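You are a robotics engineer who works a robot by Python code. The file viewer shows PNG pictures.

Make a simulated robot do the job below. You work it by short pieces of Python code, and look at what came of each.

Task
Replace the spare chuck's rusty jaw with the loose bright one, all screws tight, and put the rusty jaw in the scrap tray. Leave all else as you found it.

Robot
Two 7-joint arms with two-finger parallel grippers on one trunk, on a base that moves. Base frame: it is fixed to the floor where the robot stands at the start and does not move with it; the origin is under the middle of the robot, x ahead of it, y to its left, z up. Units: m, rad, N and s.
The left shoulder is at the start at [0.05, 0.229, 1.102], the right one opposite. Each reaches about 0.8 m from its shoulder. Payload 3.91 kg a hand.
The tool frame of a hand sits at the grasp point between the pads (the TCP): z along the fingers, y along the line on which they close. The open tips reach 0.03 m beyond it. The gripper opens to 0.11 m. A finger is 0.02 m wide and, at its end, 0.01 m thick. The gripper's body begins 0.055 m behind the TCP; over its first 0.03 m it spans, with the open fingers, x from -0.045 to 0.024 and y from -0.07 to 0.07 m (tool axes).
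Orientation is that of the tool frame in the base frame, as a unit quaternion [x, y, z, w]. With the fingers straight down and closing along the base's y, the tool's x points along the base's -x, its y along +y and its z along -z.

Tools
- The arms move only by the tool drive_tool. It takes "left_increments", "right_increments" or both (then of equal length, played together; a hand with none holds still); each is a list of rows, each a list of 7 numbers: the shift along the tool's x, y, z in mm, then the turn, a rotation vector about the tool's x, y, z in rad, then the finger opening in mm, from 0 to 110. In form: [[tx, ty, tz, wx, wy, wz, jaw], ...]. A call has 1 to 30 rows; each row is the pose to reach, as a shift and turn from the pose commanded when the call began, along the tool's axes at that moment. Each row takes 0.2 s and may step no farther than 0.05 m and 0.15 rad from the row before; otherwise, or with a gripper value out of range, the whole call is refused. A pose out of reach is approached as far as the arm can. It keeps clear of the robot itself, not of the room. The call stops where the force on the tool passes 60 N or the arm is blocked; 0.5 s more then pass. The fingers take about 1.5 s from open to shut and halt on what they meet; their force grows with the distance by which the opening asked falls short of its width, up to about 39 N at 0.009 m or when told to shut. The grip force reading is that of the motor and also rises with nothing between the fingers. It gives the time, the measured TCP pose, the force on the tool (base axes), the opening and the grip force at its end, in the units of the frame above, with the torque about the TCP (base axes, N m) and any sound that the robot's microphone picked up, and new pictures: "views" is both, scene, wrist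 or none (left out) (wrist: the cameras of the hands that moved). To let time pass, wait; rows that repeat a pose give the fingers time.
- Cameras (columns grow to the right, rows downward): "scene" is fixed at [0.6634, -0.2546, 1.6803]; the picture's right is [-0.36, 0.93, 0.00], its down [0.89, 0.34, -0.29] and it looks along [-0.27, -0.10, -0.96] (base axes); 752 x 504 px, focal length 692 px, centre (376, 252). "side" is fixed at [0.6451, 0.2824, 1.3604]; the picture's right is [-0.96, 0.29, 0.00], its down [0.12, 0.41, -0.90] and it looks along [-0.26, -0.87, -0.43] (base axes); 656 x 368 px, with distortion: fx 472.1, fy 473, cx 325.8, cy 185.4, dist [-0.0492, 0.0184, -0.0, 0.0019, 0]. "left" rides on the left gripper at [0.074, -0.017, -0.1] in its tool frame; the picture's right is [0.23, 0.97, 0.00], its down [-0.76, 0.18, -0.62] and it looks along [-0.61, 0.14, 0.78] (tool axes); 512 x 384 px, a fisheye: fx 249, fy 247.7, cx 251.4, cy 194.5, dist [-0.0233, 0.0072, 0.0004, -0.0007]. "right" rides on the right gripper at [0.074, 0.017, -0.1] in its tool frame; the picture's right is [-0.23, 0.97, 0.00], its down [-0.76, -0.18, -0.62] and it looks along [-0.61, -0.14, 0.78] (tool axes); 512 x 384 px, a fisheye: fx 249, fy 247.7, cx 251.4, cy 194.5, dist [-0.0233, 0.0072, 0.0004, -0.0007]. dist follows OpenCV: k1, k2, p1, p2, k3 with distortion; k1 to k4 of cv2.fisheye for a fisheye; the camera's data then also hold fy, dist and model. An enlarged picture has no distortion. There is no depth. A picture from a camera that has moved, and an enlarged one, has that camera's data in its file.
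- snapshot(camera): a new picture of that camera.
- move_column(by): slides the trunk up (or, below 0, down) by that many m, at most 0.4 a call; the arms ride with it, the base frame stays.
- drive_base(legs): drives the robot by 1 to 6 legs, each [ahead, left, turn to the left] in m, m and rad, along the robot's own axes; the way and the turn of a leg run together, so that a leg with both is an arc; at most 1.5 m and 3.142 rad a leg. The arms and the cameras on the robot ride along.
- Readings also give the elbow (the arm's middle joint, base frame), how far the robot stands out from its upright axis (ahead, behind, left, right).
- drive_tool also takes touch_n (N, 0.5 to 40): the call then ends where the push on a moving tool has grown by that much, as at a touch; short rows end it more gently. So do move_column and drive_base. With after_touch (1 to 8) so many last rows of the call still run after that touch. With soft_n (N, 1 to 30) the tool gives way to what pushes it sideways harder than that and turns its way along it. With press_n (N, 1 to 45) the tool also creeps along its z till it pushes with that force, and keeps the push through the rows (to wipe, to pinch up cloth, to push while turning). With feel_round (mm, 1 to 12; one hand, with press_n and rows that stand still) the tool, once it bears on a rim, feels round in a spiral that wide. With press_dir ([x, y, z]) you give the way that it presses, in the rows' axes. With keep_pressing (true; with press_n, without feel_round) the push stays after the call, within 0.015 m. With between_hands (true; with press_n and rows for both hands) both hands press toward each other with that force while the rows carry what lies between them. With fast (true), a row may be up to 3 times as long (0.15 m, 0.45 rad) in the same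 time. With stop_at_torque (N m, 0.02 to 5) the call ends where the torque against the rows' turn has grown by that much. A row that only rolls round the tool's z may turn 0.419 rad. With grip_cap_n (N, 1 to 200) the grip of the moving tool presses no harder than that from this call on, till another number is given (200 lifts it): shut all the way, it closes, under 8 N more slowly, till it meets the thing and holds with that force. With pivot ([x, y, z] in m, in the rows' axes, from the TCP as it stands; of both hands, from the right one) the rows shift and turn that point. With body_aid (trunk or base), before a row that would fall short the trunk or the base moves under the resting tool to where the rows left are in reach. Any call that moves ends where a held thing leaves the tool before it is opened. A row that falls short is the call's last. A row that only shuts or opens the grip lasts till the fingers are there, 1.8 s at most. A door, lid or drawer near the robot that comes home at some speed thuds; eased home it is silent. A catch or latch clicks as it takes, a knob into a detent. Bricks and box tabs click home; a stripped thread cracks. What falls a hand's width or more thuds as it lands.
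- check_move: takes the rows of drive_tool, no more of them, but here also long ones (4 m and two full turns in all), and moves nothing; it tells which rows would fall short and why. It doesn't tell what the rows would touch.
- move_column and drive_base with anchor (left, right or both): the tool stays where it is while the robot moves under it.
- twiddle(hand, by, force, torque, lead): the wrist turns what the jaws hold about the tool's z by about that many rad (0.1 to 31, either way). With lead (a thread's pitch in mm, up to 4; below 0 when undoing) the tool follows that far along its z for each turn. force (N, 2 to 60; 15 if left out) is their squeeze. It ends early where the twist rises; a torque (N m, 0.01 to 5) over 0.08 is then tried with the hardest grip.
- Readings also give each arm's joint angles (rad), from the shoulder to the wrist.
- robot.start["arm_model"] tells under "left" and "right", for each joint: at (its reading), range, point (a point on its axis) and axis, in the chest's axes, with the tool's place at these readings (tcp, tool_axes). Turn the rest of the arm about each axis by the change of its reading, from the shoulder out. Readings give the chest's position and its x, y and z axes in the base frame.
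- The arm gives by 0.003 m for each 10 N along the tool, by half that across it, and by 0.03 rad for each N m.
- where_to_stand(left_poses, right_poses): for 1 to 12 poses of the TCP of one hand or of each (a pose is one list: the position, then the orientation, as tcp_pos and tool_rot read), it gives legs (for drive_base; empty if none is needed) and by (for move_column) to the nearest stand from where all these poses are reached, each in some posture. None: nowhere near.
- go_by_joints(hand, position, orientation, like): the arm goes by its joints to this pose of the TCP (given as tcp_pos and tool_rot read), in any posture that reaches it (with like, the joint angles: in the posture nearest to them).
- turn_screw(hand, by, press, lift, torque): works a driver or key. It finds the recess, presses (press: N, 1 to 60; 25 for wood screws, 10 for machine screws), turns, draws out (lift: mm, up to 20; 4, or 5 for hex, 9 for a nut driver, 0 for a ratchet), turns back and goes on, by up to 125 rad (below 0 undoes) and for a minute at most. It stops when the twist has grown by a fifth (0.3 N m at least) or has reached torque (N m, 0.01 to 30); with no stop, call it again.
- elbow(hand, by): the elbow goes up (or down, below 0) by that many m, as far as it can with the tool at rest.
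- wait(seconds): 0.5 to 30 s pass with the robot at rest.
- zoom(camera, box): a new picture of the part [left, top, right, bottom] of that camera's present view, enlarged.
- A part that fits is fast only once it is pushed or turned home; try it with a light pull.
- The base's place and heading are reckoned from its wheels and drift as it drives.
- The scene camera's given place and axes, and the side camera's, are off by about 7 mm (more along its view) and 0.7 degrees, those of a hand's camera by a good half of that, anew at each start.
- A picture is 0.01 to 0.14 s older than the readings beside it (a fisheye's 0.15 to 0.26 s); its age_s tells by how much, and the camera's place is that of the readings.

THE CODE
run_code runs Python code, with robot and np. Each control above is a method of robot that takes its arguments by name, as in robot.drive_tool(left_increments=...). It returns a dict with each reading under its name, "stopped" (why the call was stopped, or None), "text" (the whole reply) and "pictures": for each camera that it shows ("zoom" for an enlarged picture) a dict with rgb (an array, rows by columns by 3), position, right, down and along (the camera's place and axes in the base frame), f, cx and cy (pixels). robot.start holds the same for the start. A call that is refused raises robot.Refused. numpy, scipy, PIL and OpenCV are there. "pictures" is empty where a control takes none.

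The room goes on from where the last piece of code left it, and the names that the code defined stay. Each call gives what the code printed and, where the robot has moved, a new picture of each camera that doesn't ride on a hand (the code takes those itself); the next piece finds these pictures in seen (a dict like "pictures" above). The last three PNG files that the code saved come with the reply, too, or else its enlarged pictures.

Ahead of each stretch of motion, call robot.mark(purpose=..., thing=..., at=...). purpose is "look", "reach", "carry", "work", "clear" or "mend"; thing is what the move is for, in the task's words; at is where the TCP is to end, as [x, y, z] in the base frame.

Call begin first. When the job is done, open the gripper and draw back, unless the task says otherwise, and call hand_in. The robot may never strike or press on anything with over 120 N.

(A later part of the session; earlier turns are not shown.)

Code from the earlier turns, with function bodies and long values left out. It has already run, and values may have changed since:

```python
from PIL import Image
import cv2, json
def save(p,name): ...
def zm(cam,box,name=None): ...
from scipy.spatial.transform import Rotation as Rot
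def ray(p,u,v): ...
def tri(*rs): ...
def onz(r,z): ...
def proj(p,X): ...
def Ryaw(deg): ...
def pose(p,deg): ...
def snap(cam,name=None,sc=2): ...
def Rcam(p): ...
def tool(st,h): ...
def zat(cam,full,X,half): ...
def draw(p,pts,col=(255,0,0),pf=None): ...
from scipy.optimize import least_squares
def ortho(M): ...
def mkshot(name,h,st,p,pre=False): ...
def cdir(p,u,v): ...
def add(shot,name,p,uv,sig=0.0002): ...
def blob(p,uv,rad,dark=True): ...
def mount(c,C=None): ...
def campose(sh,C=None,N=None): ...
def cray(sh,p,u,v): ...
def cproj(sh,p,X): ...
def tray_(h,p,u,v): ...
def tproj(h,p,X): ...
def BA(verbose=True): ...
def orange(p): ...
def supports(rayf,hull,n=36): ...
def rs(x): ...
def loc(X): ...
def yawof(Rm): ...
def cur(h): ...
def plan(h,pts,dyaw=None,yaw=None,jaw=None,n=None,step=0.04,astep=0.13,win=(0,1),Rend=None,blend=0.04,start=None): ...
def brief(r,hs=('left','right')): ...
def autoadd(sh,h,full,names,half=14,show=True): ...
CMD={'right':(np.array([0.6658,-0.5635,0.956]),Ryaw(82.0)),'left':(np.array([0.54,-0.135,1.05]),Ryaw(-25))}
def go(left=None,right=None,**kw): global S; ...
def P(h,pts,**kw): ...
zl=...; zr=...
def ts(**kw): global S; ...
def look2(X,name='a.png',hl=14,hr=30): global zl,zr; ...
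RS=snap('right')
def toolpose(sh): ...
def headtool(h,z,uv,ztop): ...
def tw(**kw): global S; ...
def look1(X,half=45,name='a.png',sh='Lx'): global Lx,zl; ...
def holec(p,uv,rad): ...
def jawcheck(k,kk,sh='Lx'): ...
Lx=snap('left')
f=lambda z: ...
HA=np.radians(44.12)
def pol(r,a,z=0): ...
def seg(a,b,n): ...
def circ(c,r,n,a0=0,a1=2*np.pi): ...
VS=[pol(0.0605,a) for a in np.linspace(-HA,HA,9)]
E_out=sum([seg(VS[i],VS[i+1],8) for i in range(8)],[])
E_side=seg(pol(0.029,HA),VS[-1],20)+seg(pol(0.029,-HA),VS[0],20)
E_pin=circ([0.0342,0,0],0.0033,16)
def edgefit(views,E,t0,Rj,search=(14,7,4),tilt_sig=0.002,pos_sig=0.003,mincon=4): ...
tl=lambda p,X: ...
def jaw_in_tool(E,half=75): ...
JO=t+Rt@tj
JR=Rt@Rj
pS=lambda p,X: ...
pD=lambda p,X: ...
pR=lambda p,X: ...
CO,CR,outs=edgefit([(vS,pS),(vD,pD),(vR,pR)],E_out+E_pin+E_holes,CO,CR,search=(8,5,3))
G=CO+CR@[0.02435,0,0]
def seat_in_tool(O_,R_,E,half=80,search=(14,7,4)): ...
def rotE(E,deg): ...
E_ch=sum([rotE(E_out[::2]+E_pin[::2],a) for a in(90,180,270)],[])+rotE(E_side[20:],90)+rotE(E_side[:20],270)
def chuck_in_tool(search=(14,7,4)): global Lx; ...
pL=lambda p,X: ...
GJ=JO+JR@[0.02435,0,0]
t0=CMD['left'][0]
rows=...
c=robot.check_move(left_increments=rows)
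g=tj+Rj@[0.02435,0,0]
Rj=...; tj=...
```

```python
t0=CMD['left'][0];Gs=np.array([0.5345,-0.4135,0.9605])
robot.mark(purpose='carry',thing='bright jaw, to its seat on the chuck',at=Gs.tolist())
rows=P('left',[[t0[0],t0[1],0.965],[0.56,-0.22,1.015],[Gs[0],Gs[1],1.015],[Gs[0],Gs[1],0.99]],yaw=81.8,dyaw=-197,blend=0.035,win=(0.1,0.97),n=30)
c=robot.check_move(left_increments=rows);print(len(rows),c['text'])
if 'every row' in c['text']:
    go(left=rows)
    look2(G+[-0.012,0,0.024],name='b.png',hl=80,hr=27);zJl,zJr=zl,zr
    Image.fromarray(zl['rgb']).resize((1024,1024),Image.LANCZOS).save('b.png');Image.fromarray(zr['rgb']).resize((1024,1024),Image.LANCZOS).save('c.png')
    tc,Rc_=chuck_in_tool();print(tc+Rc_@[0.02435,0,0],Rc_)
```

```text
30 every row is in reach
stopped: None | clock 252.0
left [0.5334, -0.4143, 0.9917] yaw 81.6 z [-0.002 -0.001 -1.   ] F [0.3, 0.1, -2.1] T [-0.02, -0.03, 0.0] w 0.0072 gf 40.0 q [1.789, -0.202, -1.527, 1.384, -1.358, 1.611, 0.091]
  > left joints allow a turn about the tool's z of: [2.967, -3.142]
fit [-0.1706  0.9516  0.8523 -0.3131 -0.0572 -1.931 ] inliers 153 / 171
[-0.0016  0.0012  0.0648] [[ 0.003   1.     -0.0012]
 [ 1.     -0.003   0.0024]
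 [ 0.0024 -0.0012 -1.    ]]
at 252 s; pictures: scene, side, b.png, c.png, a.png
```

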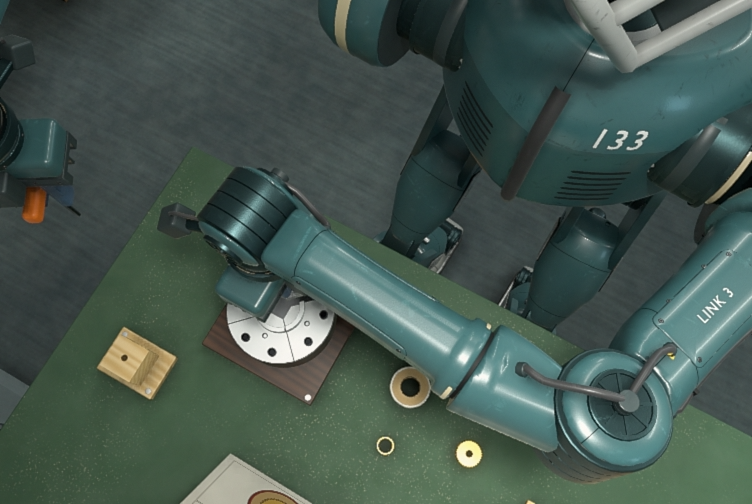

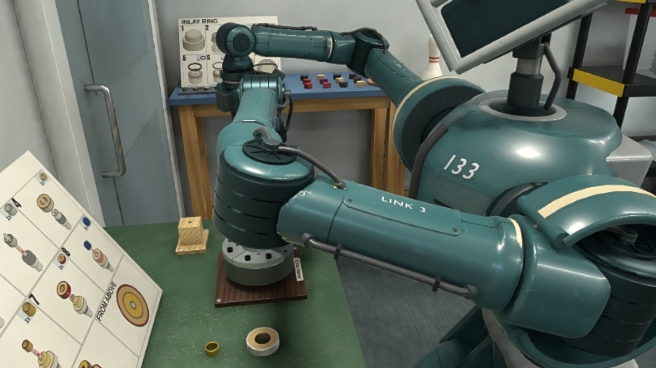

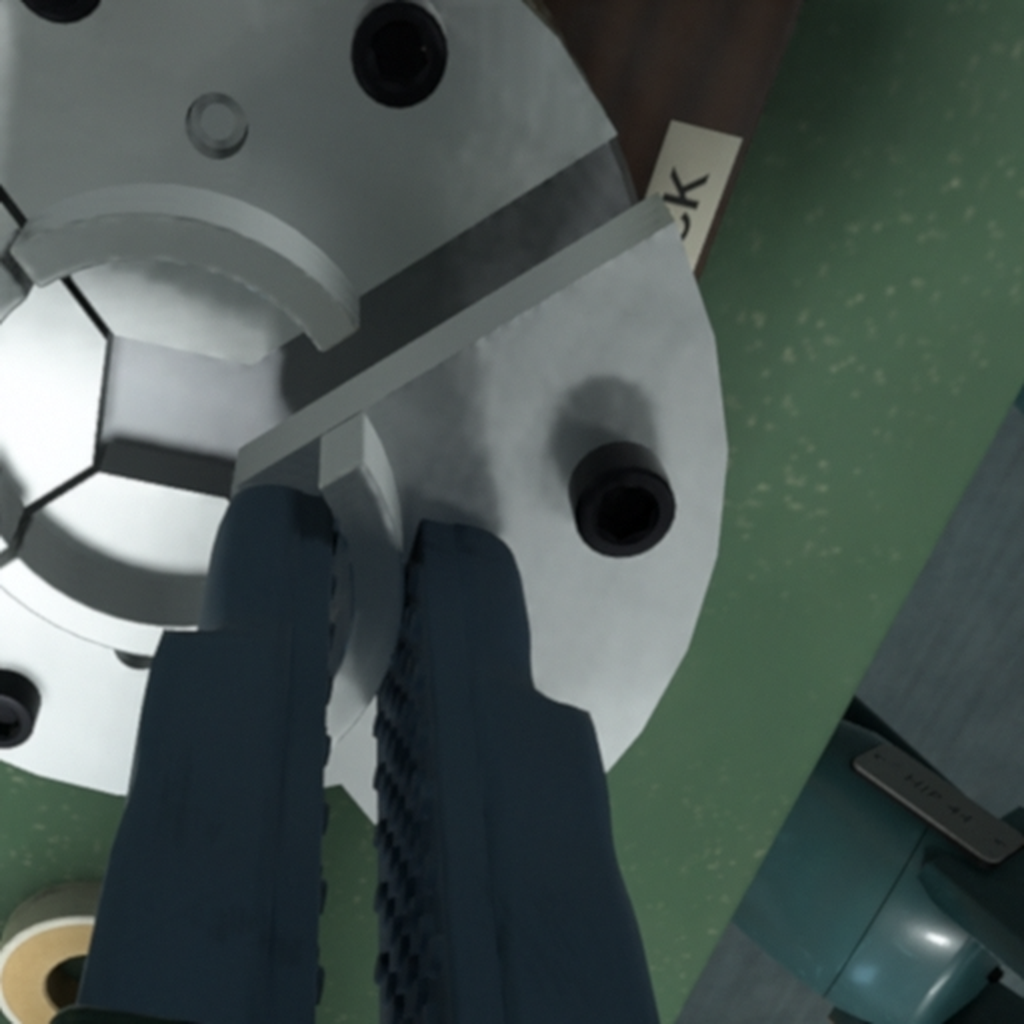

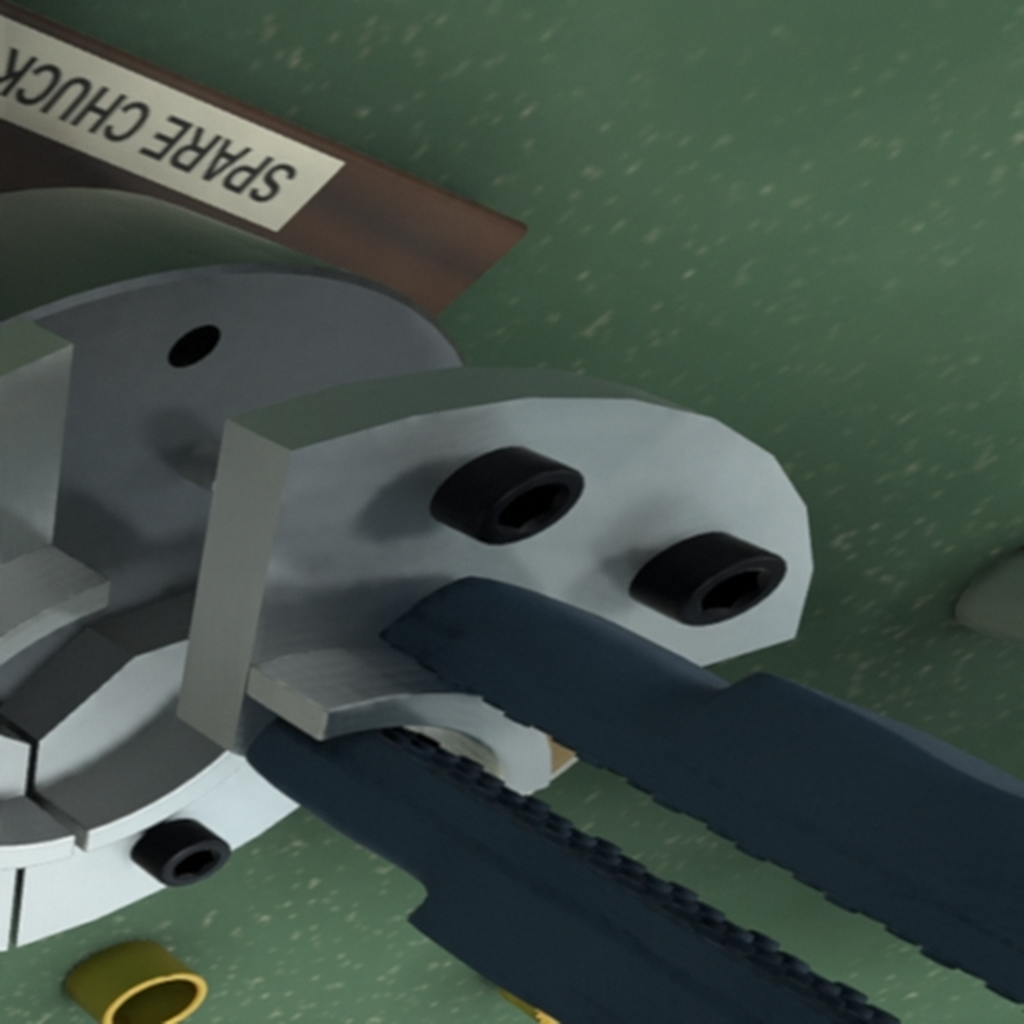

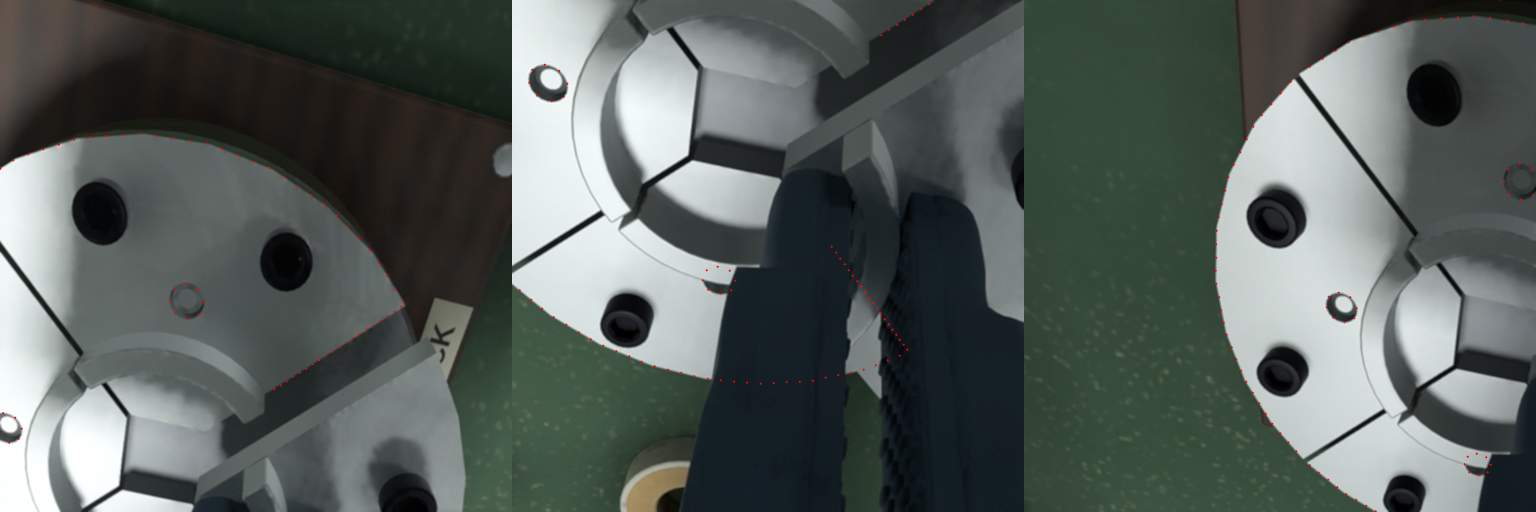

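```python
vs=[(zat('right',RS,CO+CR@q,22),pR) for q in([0.012,0.038,0],[0.0,-0.03,0],[-0.035,0.01,0])]
tcR,RcR,outs=edgefit(vs,E_ch,CO,CR,search=(8,5,3),pos_sig=0.0005)
Image.fromarray(cv2.resize(np.hstack(outs),(1536,512),interpolation=cv2.INTER_AREA)).save('b.png')
cL=lambda p,X:tproj('left',p,tc+Rc_@X); cR=lambda p,X:cproj('RS',p,tcR+RcR@X)
man=[(zJl,cL,VS[8],(674,221)),(zJr,cR,VS[8],(290,449)),(zJr,cR,VS[0],(796,637)),(zJl,cL,VS[6],(728,448)),(zJl,cL,VS[5],(718,558)),(zJl,cL,VS[4],(686,655)),(zJl,cL,pol(0.0277,HA),(364,412)),(zJr,cR,pol(0.0277,HA),(251,665))]
def rs(x):
    Rm=Rot.from_rotvec(x[3:]).as_matrix(); return np.concatenate([pf(p,x[:3]+Rm@X)-(np.array(uv)/2-.25) for p,pf,X,uv in man])
s=least_squares(rs,[0,0,0.033,0,0,0],x_scale=0.001);print(s.x*1000,s.fun.round(1))
E_held=E_out+E_side
tj,Rj,outs=edgefit([(zJl,cL),(zJr,cR)],E_held,s.x[:3],Rot.from_rotvec(s.x[3:]).as_matrix(),search=(5,3),tilt_sig=0.05)
Image.fromarray(cv2.resize(np.hstack(outs),(1536,768),interpolation=cv2.INTER_AREA)).save('a.png')
PIN=np.array([0.0342,0,-0.008])
print('pin hole offset',(tj+Rj@PIN-PIN)*1000,'rot',Rot.from_matrix(Rj).as_rotvec())
tjt=tc+Rc_@tj;Rjt=Rc_@Rj;print('in tool',tjt+Rjt@[0.02435,0,0])
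```

```text
fit [ 0.2642  0.6776  0.5522  1.201  -1.413   1.9455] inliers 19 / 51
[  0.3417   0.9918  36.4534 -18.4551  58.9963   7.4783] [ 4.3  5.  -7.5  1.9 -1.5  1.9  2.   3.3  1.7 -0.2  3.  -2.   3.3  4.4 -4.   4.5]
fit [-0.0195 -0.3423  1.6386 15.206  42.725   7.6443] inliers 74 / 100
pin hole offset [-0.6717  1.1002 34.6558] rot [-0.0032  0.1018  0.0143]
in tool [-0.0007  0.0015  0.0292]
at 252 s; pictures: b.png, a.png
```

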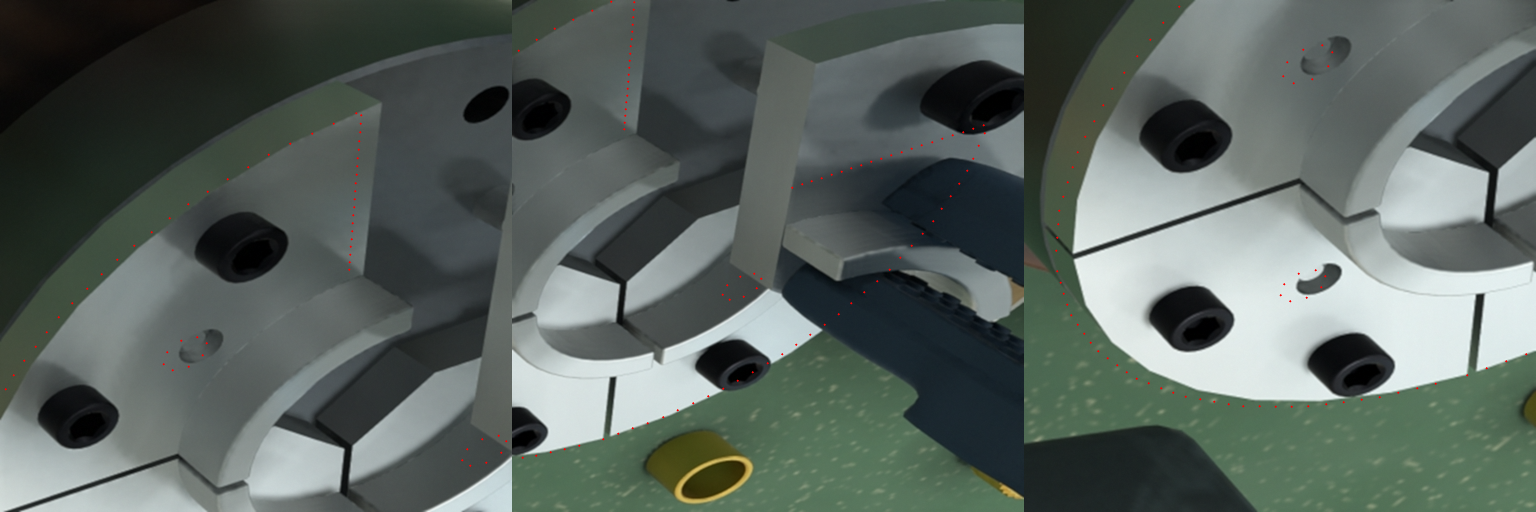

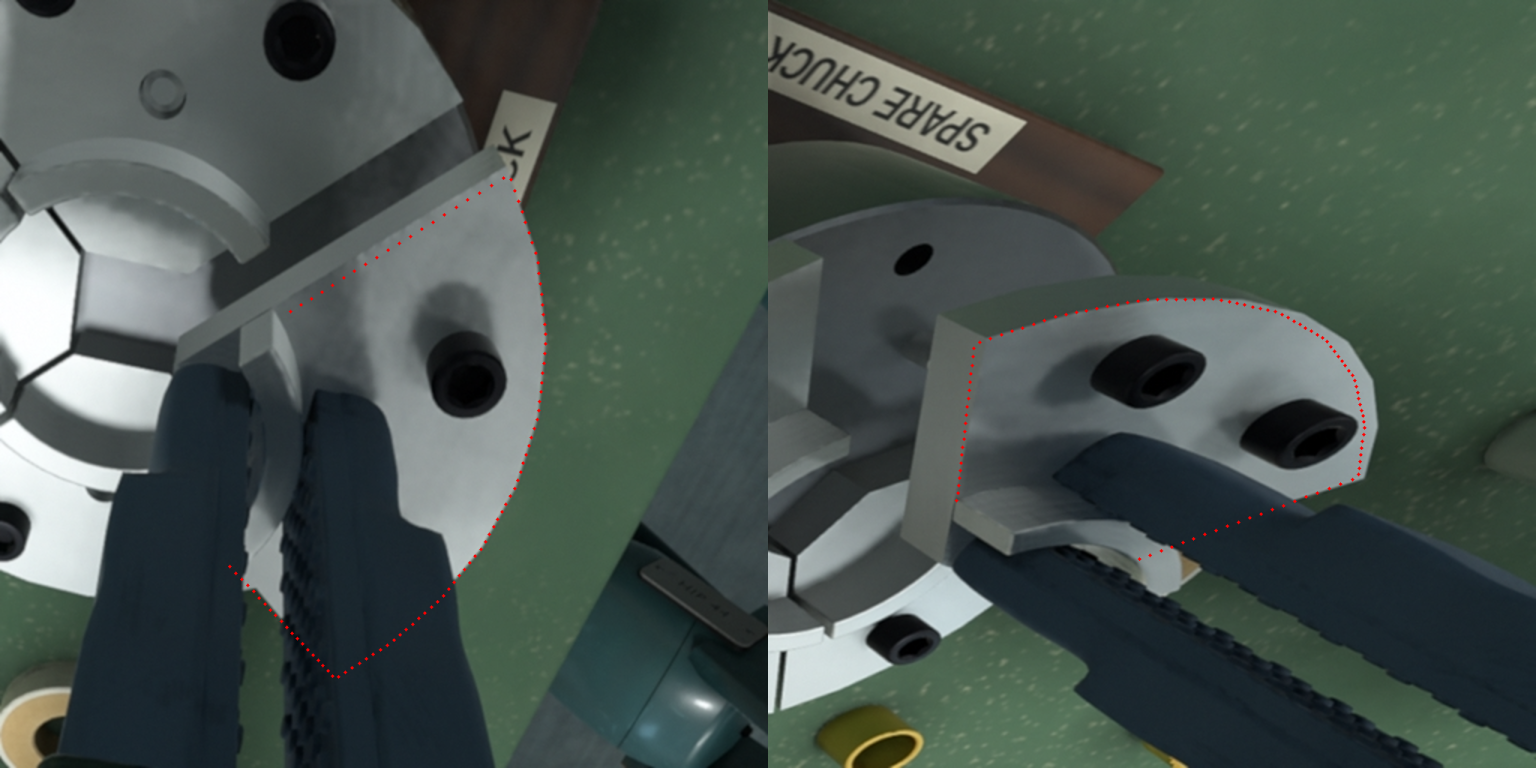

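```python
Rz=lambda d:Rot.from_euler('z',d,degrees=True).as_matrix()
mp=[(vs[0][0],Rz(90)@VS[0],(381,102)),(vs[0][0],Rz(90)@[0.0342,0,0],(201,346)),(vs[2][0],Rz(180)@[0.0342,0,0],(295,278)),(vs[2][0],Rz(90)@[0.0342,0,0],(301,55))]
s=least_squares(lambda x:np.r_[np.concatenate([pR(p,CO+x+CR@X)-uv for p,X,uv in mp]),x/0.002],np.zeros(3),x_scale=0.001);print(s.x,s.fun)
tcR,RcR=CO+s.x,CR
def regR():
    global tcR,RcR
    vs=[(zat('right',RS,CO+CR@q,22),pR) for q in([0.012,0.038,0],[0.0,-0.03,0],[-0.035,0.01,0])]
    tcR,RcR,outs=edgefit(vs,E_ch,tcR,RcR,search=(8,5,3),pos_sig=0.0005)
    Image.fromarray(cv2.resize(np.hstack(outs),(1536,512),interpolation=cv2.INTER_AREA)).save('b.png')
regR()
s=least_squares(rs,[0,0,0.033,0,0,0],x_scale=0.001);print(s.x*1000,s.fun.round(1))
tj,Rj,outs=edgefit([(zJl,cL),(zJr,cR)],E_held,s.x[:3],Rot.from_rotvec(s.x[3:]).as_matrix(),search=(5,3),tilt_sig=0.05)
Image.fromarray(cv2.resize(np.hstack(outs),(1536,768),interpolation=cv2.INTER_AREA)).save('a.png')
print('pin hole offset',(tj+Rj@PIN-PIN)*1000,'rot',Rot.from_matrix(Rj).as_rotvec())
tjt=tc+Rc_@tj;Rjt=Rc_@Rj;print('in tool',tjt+Rjt@[0.02435,0,0])
```

```text
[-0.0012  0.0029  0.0001] [-0.8869 -0.7384 -0.1393 -0.197  -0.0626  0.5579  0.9348  0.417  -0.619   1.4728  0.0456]
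fit [ 0.1249  0.2949 -0.2609 -0.1497  0.8474  0.7109] inliers 139 / 160
[-0.7831  1.6688 34.6689 -8.368  15.2115  4.4868] [ 1.2  1.5  0.9 -0.2  1.3 -0.3 -0.5  1.8 -0.9 -1.1  0.2 -2.7 -1.2 -1.4 -1.   0.5]
fit [-0.0587  0.1144 -0.0233  5.3983 -4.0149  3.0596] inliers 146 / 153
pin hole offset [-0.9347  2.016  34.2619] rot [-0.0029  0.0112  0.0075]
in tool [0.0003 0.0004 0.0305]
at 252 s; pictures: b.png, a.png
```

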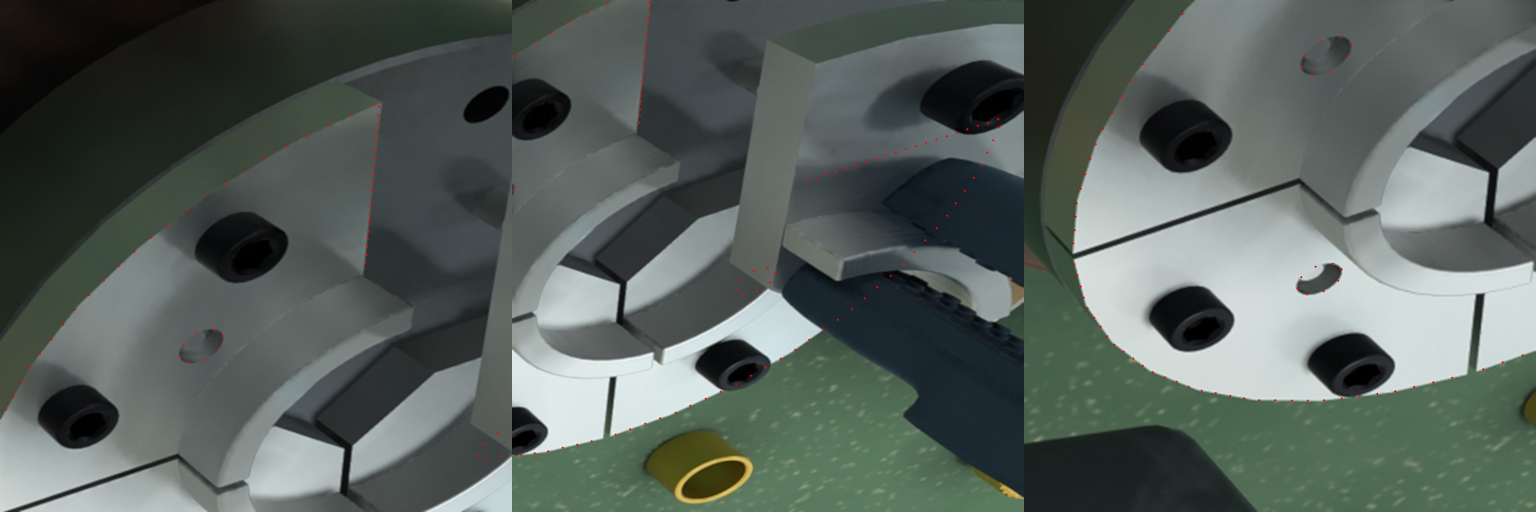

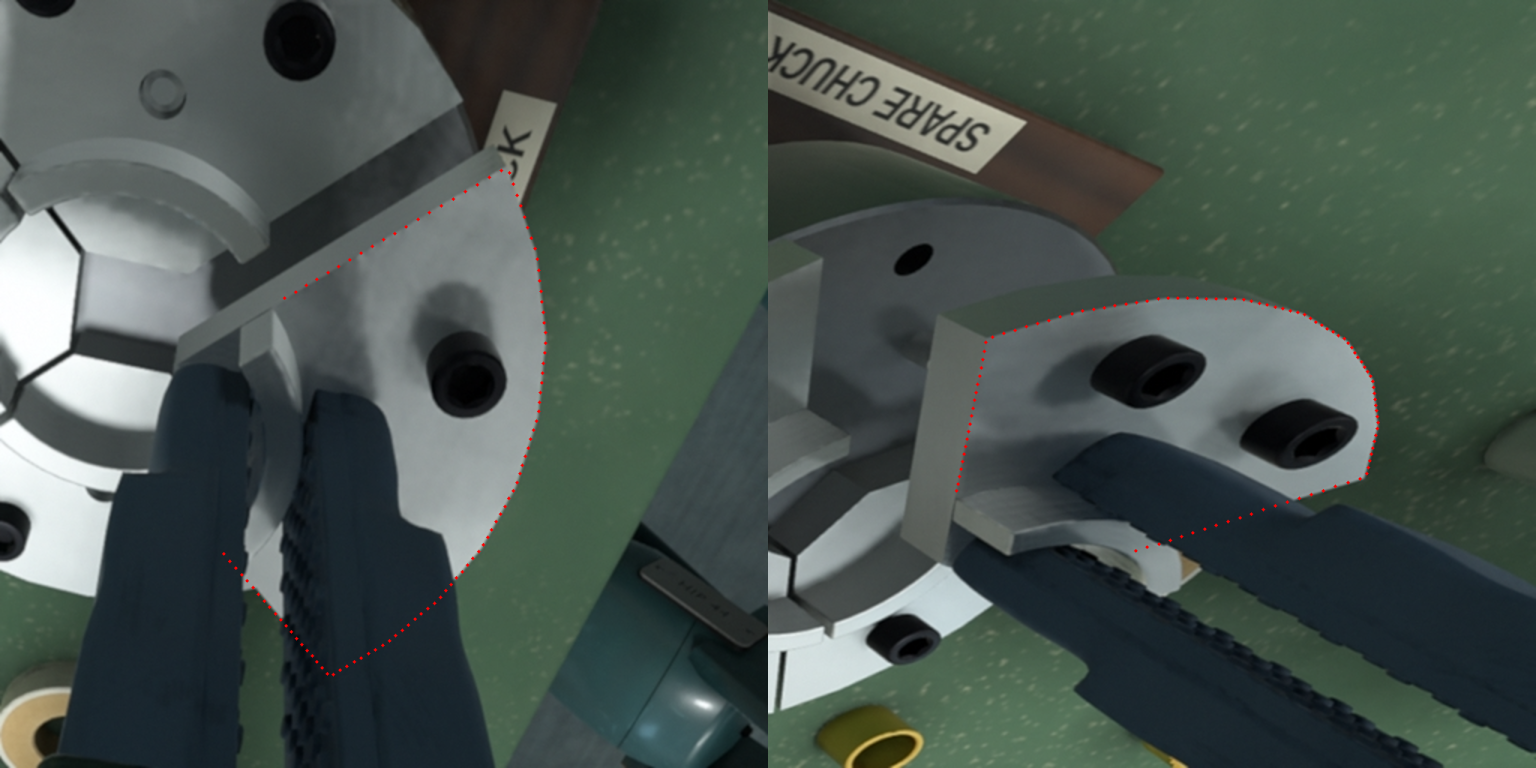

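```python
def rowto(off,frac=1.0):
    """row that brings the held jaw to its seat plus off (chuck axes, m)"""
    Rd=Rc_@Rjt.T; td=tc+Rc_@np.array(off)-Rd@tjt
    return [*map(float,td*1000),*map(float,Rot.from_matrix(Rd).as_rotvec()),0.]
rows=[rowto([0.0012,0,z]) for z in(0.029,0.022,0.016,0.012,0.0095)];print(np.array(rows))
go(left=rows,touch_n=3)
def heldpose():
    global tc,Rc_,tj,Rj,tjt,Rjt
    tc,Rc_=chuck_in_tool();regR()
    tj,Rj=Rc_.T@(tjt-tc),Rc_.T@Rjt
    X=CO+CR@(tj+Rj@[0.036,0,0]);a=zat('left',Lx,X,80);b=zat('right',RS,X,27)
    tj,Rj,outs=edgefit([(a,cL),(b,cR)],E_held,tj,Rj,search=(6,4,3),tilt_sig=0.05)
    Image.fromarray(cv2.resize(np.hstack(outs),(1536,768),interpolation=cv2.INTER_AREA)).save('a.png')
    print('pin hole offset',(tj+Rj@PIN-PIN)*1000,'rot',Rot.from_matrix(Rj).as_rotvec())
    tjt=tc+Rc_@tj;Rjt=Rc_@Rj;print('in tool',tjt+Rjt@[0.02435,0,0])
heldpose()
```

```text
[[-2.0388  1.6933  5.3871 -0.0112  0.003   0.0075  0.    ]
 [-2.0306  1.6767 12.3871 -0.0112  0.003   0.0075  0.    ]
 [-2.0235  1.6625 18.3871 -0.0112  0.003   0.0075  0.    ]
 [-2.0188  1.6531 22.3871 -0.0112  0.003   0.0075  0.    ]
 [-2.0159  1.6472 24.887  -0.0112  0.003   0.0075  0.    ]]
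stopped: None | clock 253.7
left [0.5322, -0.4108, 0.9659] yaw 81.7 z [-0.009 -0.002 -1.   ] F [-0.3, -1.3, -1.6] T [-0.02, -0.07, -0.02] w 0.0072 gf 39.0 q [1.747, -0.19, -1.562, 1.417, -1.388, 1.567, 0.105]
  > left joints allow a turn about the tool's z of: [2.967, -2.967]
fit [-1.0467 -0.3258 -0.2705 -1.9599 -0.688  -2.8807] inliers 116 / 136
fit [ 0.1123  0.2695 -0.1341 -0.4566  0.3061 -2.5105] inliers 139 / 157
fit [ 0.1845 -0.1871 -0.655   2.3718 -4.7739  3.2049] inliers 150 / 161
pin hole offset [ 2.308  -0.1651  7.2762] rot [0.0037 0.0001 0.0124]
in tool [0.0002 0.0006 0.031 ]
at 254 s; pictures: scene, side, b.png, a.png
```

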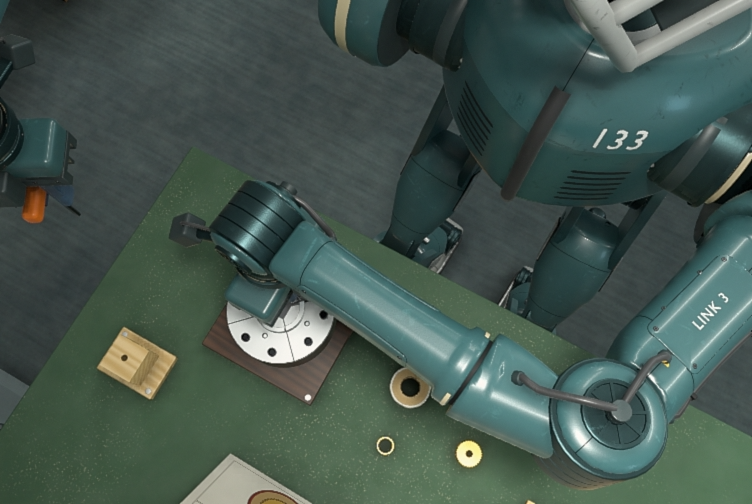

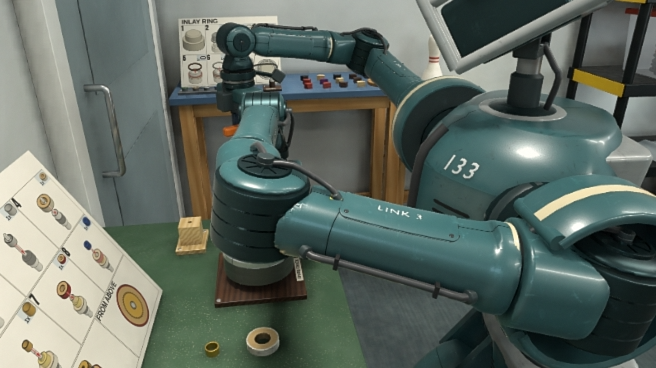

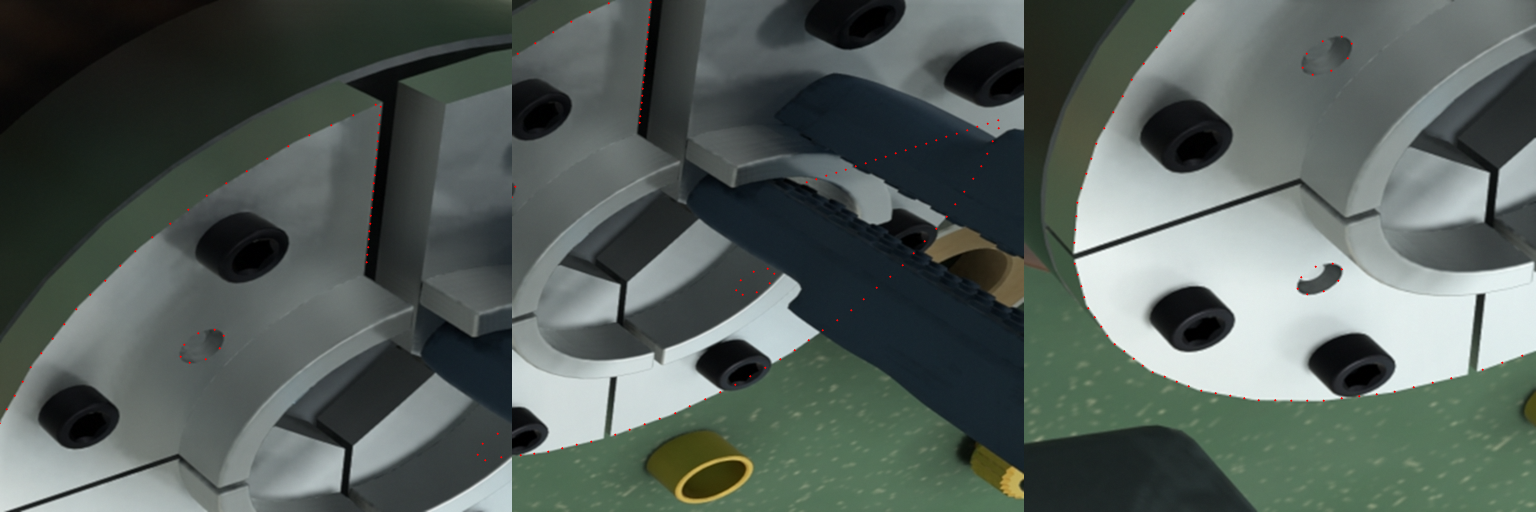

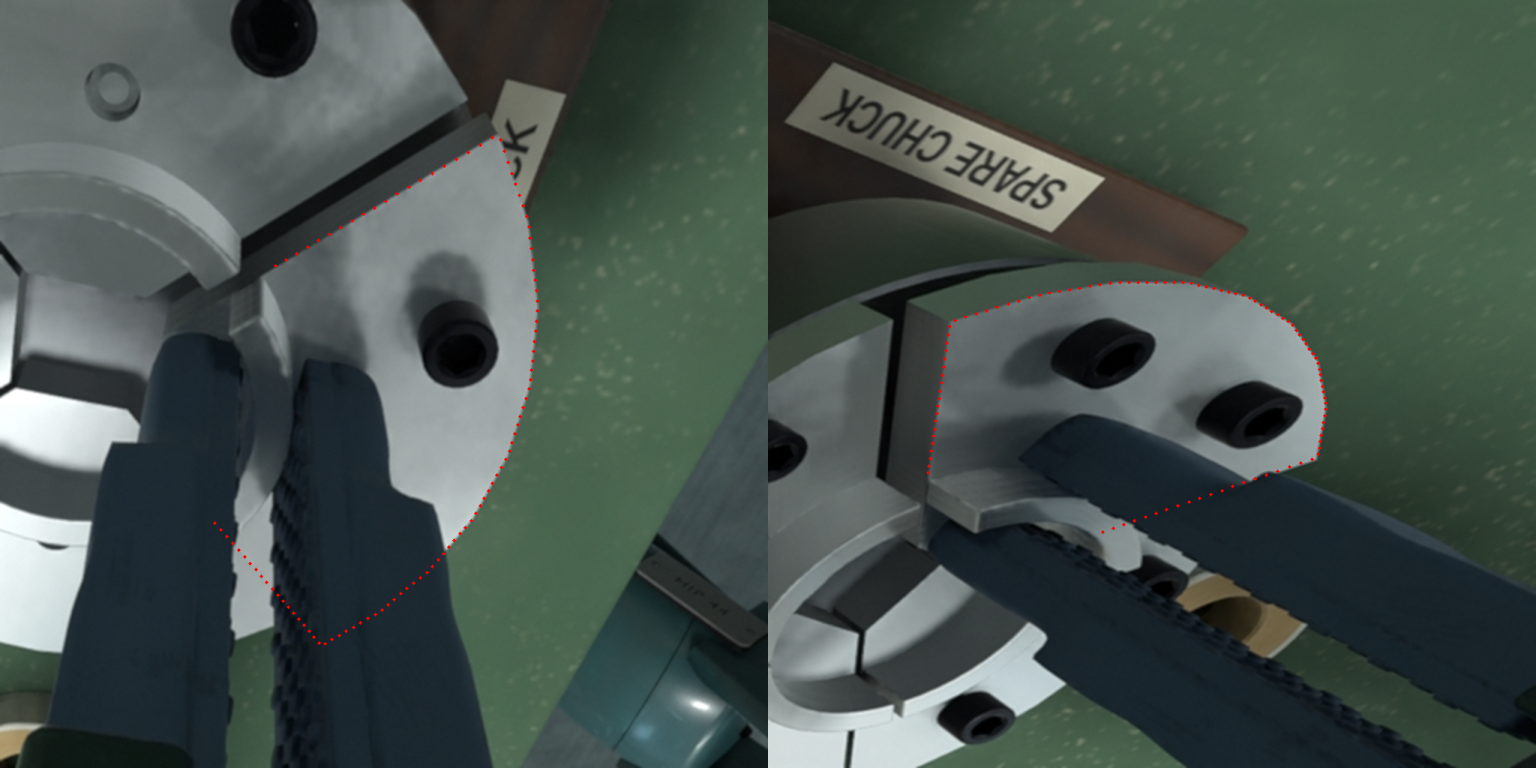

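```python
rows=[rowto([0.0001,0,0.0071])];print(np.array(rows))
go(left=rows,touch_n=4)
heldpose()
```

```text
[[ 0.4405 -2.2162  0.1578 -0.0001 -0.0039  0.0123  0.    ]]
stopped: None | clock 254.2
left [0.5354, -0.4124, 0.965] yaw 80.6 z [-0.014  0.007 -1.   ] F [0.6, 0.4, -1.8] T [0.02, -0.02, 0.0] w 0.0072 gf 39.0 q [1.745, -0.195, -1.564, 1.4, -1.384, 1.576, 0.075]
  > left joints allow a turn about the tool's z of: [2.967, -2.967]
fit [ -0.1455  -1.7304   0.3294  -1.8588  -0.1555 -10.8479] inliers 108 / 133
fit [ 0.1073 -0.0423 -0.1231 -0.5508 -0.1691 -0.3141] inliers 143 / 158
fit [ 0.1135 -0.1597  0.3197  1.064   8.3001  3.4878] inliers 149 / 157
pin hole offset [ 1.3948 -0.6971  7.1846] rot [-0.0032  0.0029  0.006 ]
in tool [0.0001 0.0007 0.0309]
at 254 s; pictures: scene, side, b.png, a.png
```

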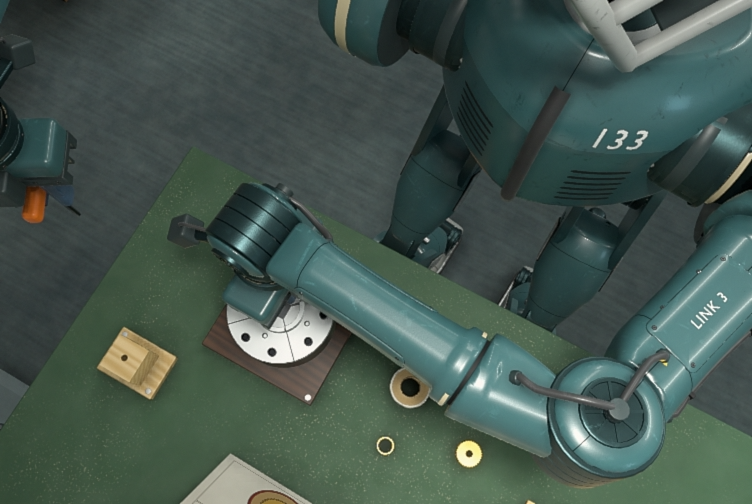

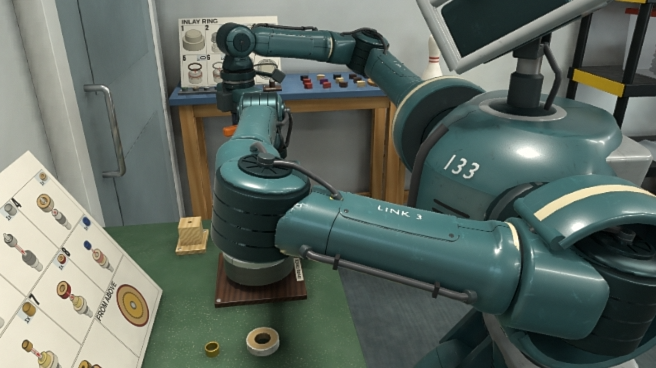

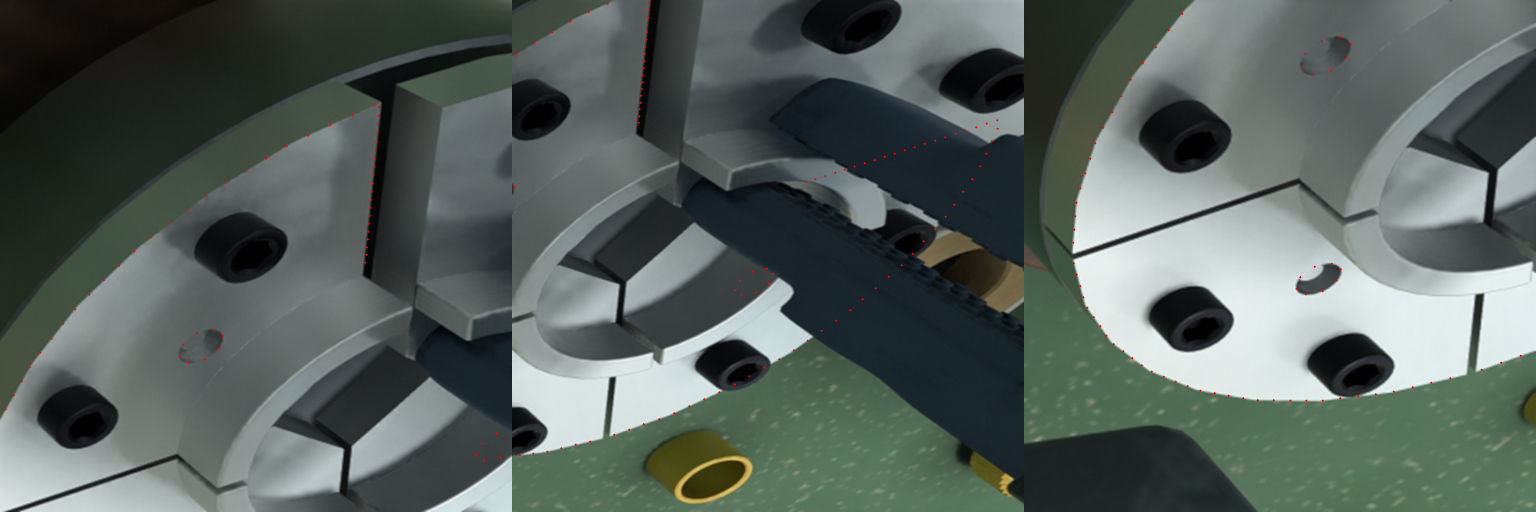

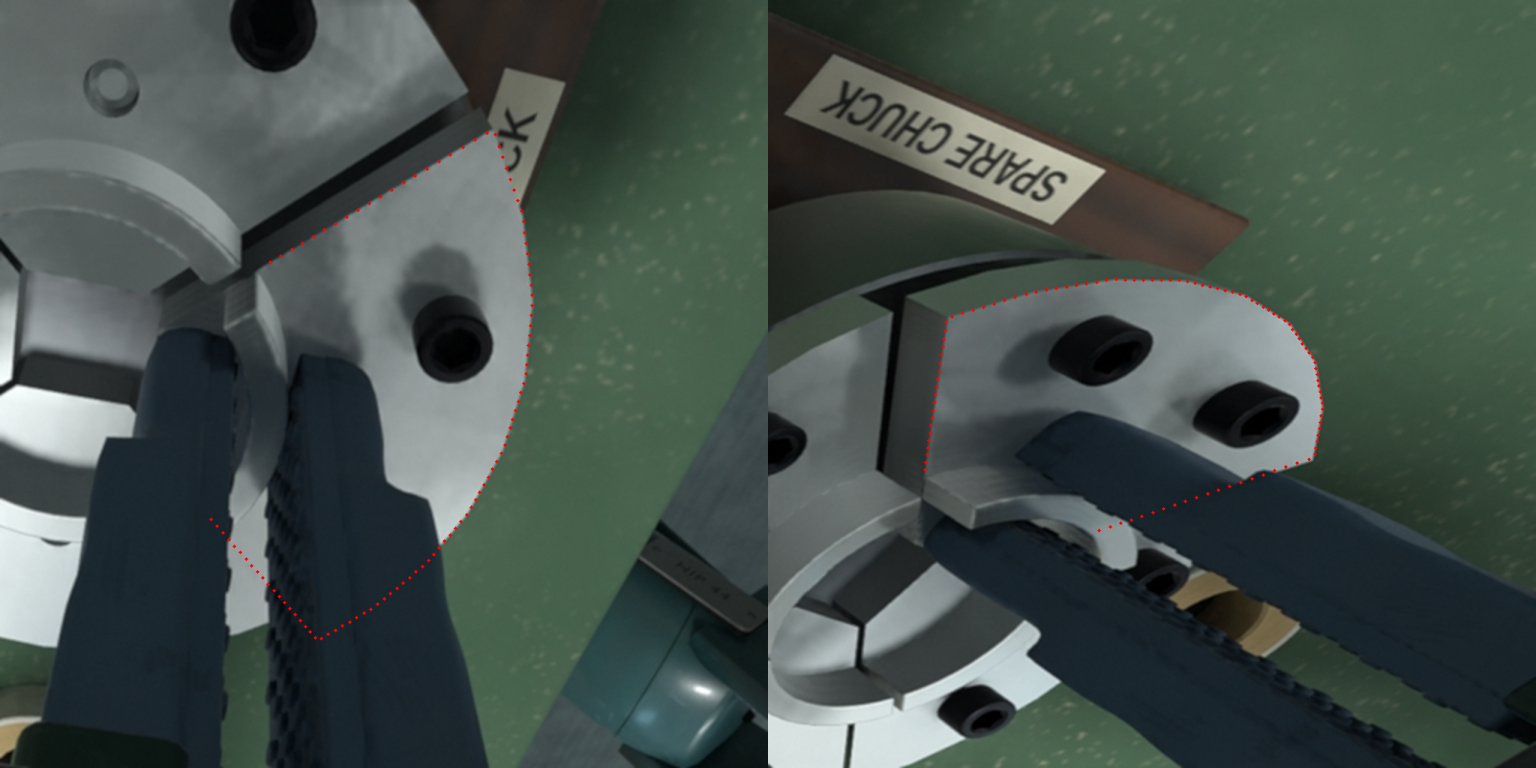

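```python
r0=rowto([0.0,0,0.0069]);print(r0)
rows=[[r0[0],r0[1],r0[2]+dz,0,0,r0[5],0] for dz in(0,0.8,2,3.5,5,6.5,7.5,8.5,9.5)]
go(left=rows,touch_n=5)
heldpose()
```

```text
[0.6251378016576038, -1.5195895777903972, 0.292293448808708, -0.002847916811551409, 0.0031184934489785626, 0.006098607905720987, 0.0]
stopped: stopped in row 9 (left hand): the force on the tool changed by as much as was asked; the commanded pose now lies on the row's line, as far along as the tool got | clock 256.6
left [0.5347, -0.4127, 0.9605] yaw 80.6 z [-0.015  0.006 -1.   ] F [-1.3, -0.2, 0.4] T [0.01, 0.0, -0.02] w 0.0072 gf 38.4 q [1.735, -0.197, -1.574, 1.4, -1.393, 1.566, 0.075]
  > left joints allow a turn about the tool's z of: [2.967, -2.967]
  > stopped in row 9 (left hand): the force on the tool changed by as much as was asked; the commanded pose now lies on the row's line, as far along as the tool got
fit [-1.1929  0.2863 -0.6889 -0.1499 -0.7778 -4.1107] inliers 109 / 133
fit [ 0.0338  0.1441  0.0168  0.0115  0.3645 -0.4011] inliers 136 / 154
fit [-0.1078  0.103  -0.0501 -4.0475  1.1894 -1.717 ] inliers 152 / 157
pin hole offset [-0.4763  0.3828  0.4714] rot [-0.0071  0.004  -0.0017]
in tool [0.0002 0.0006 0.031 ]
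at 257 s; pictures: scene, side, b.png, a.png
```

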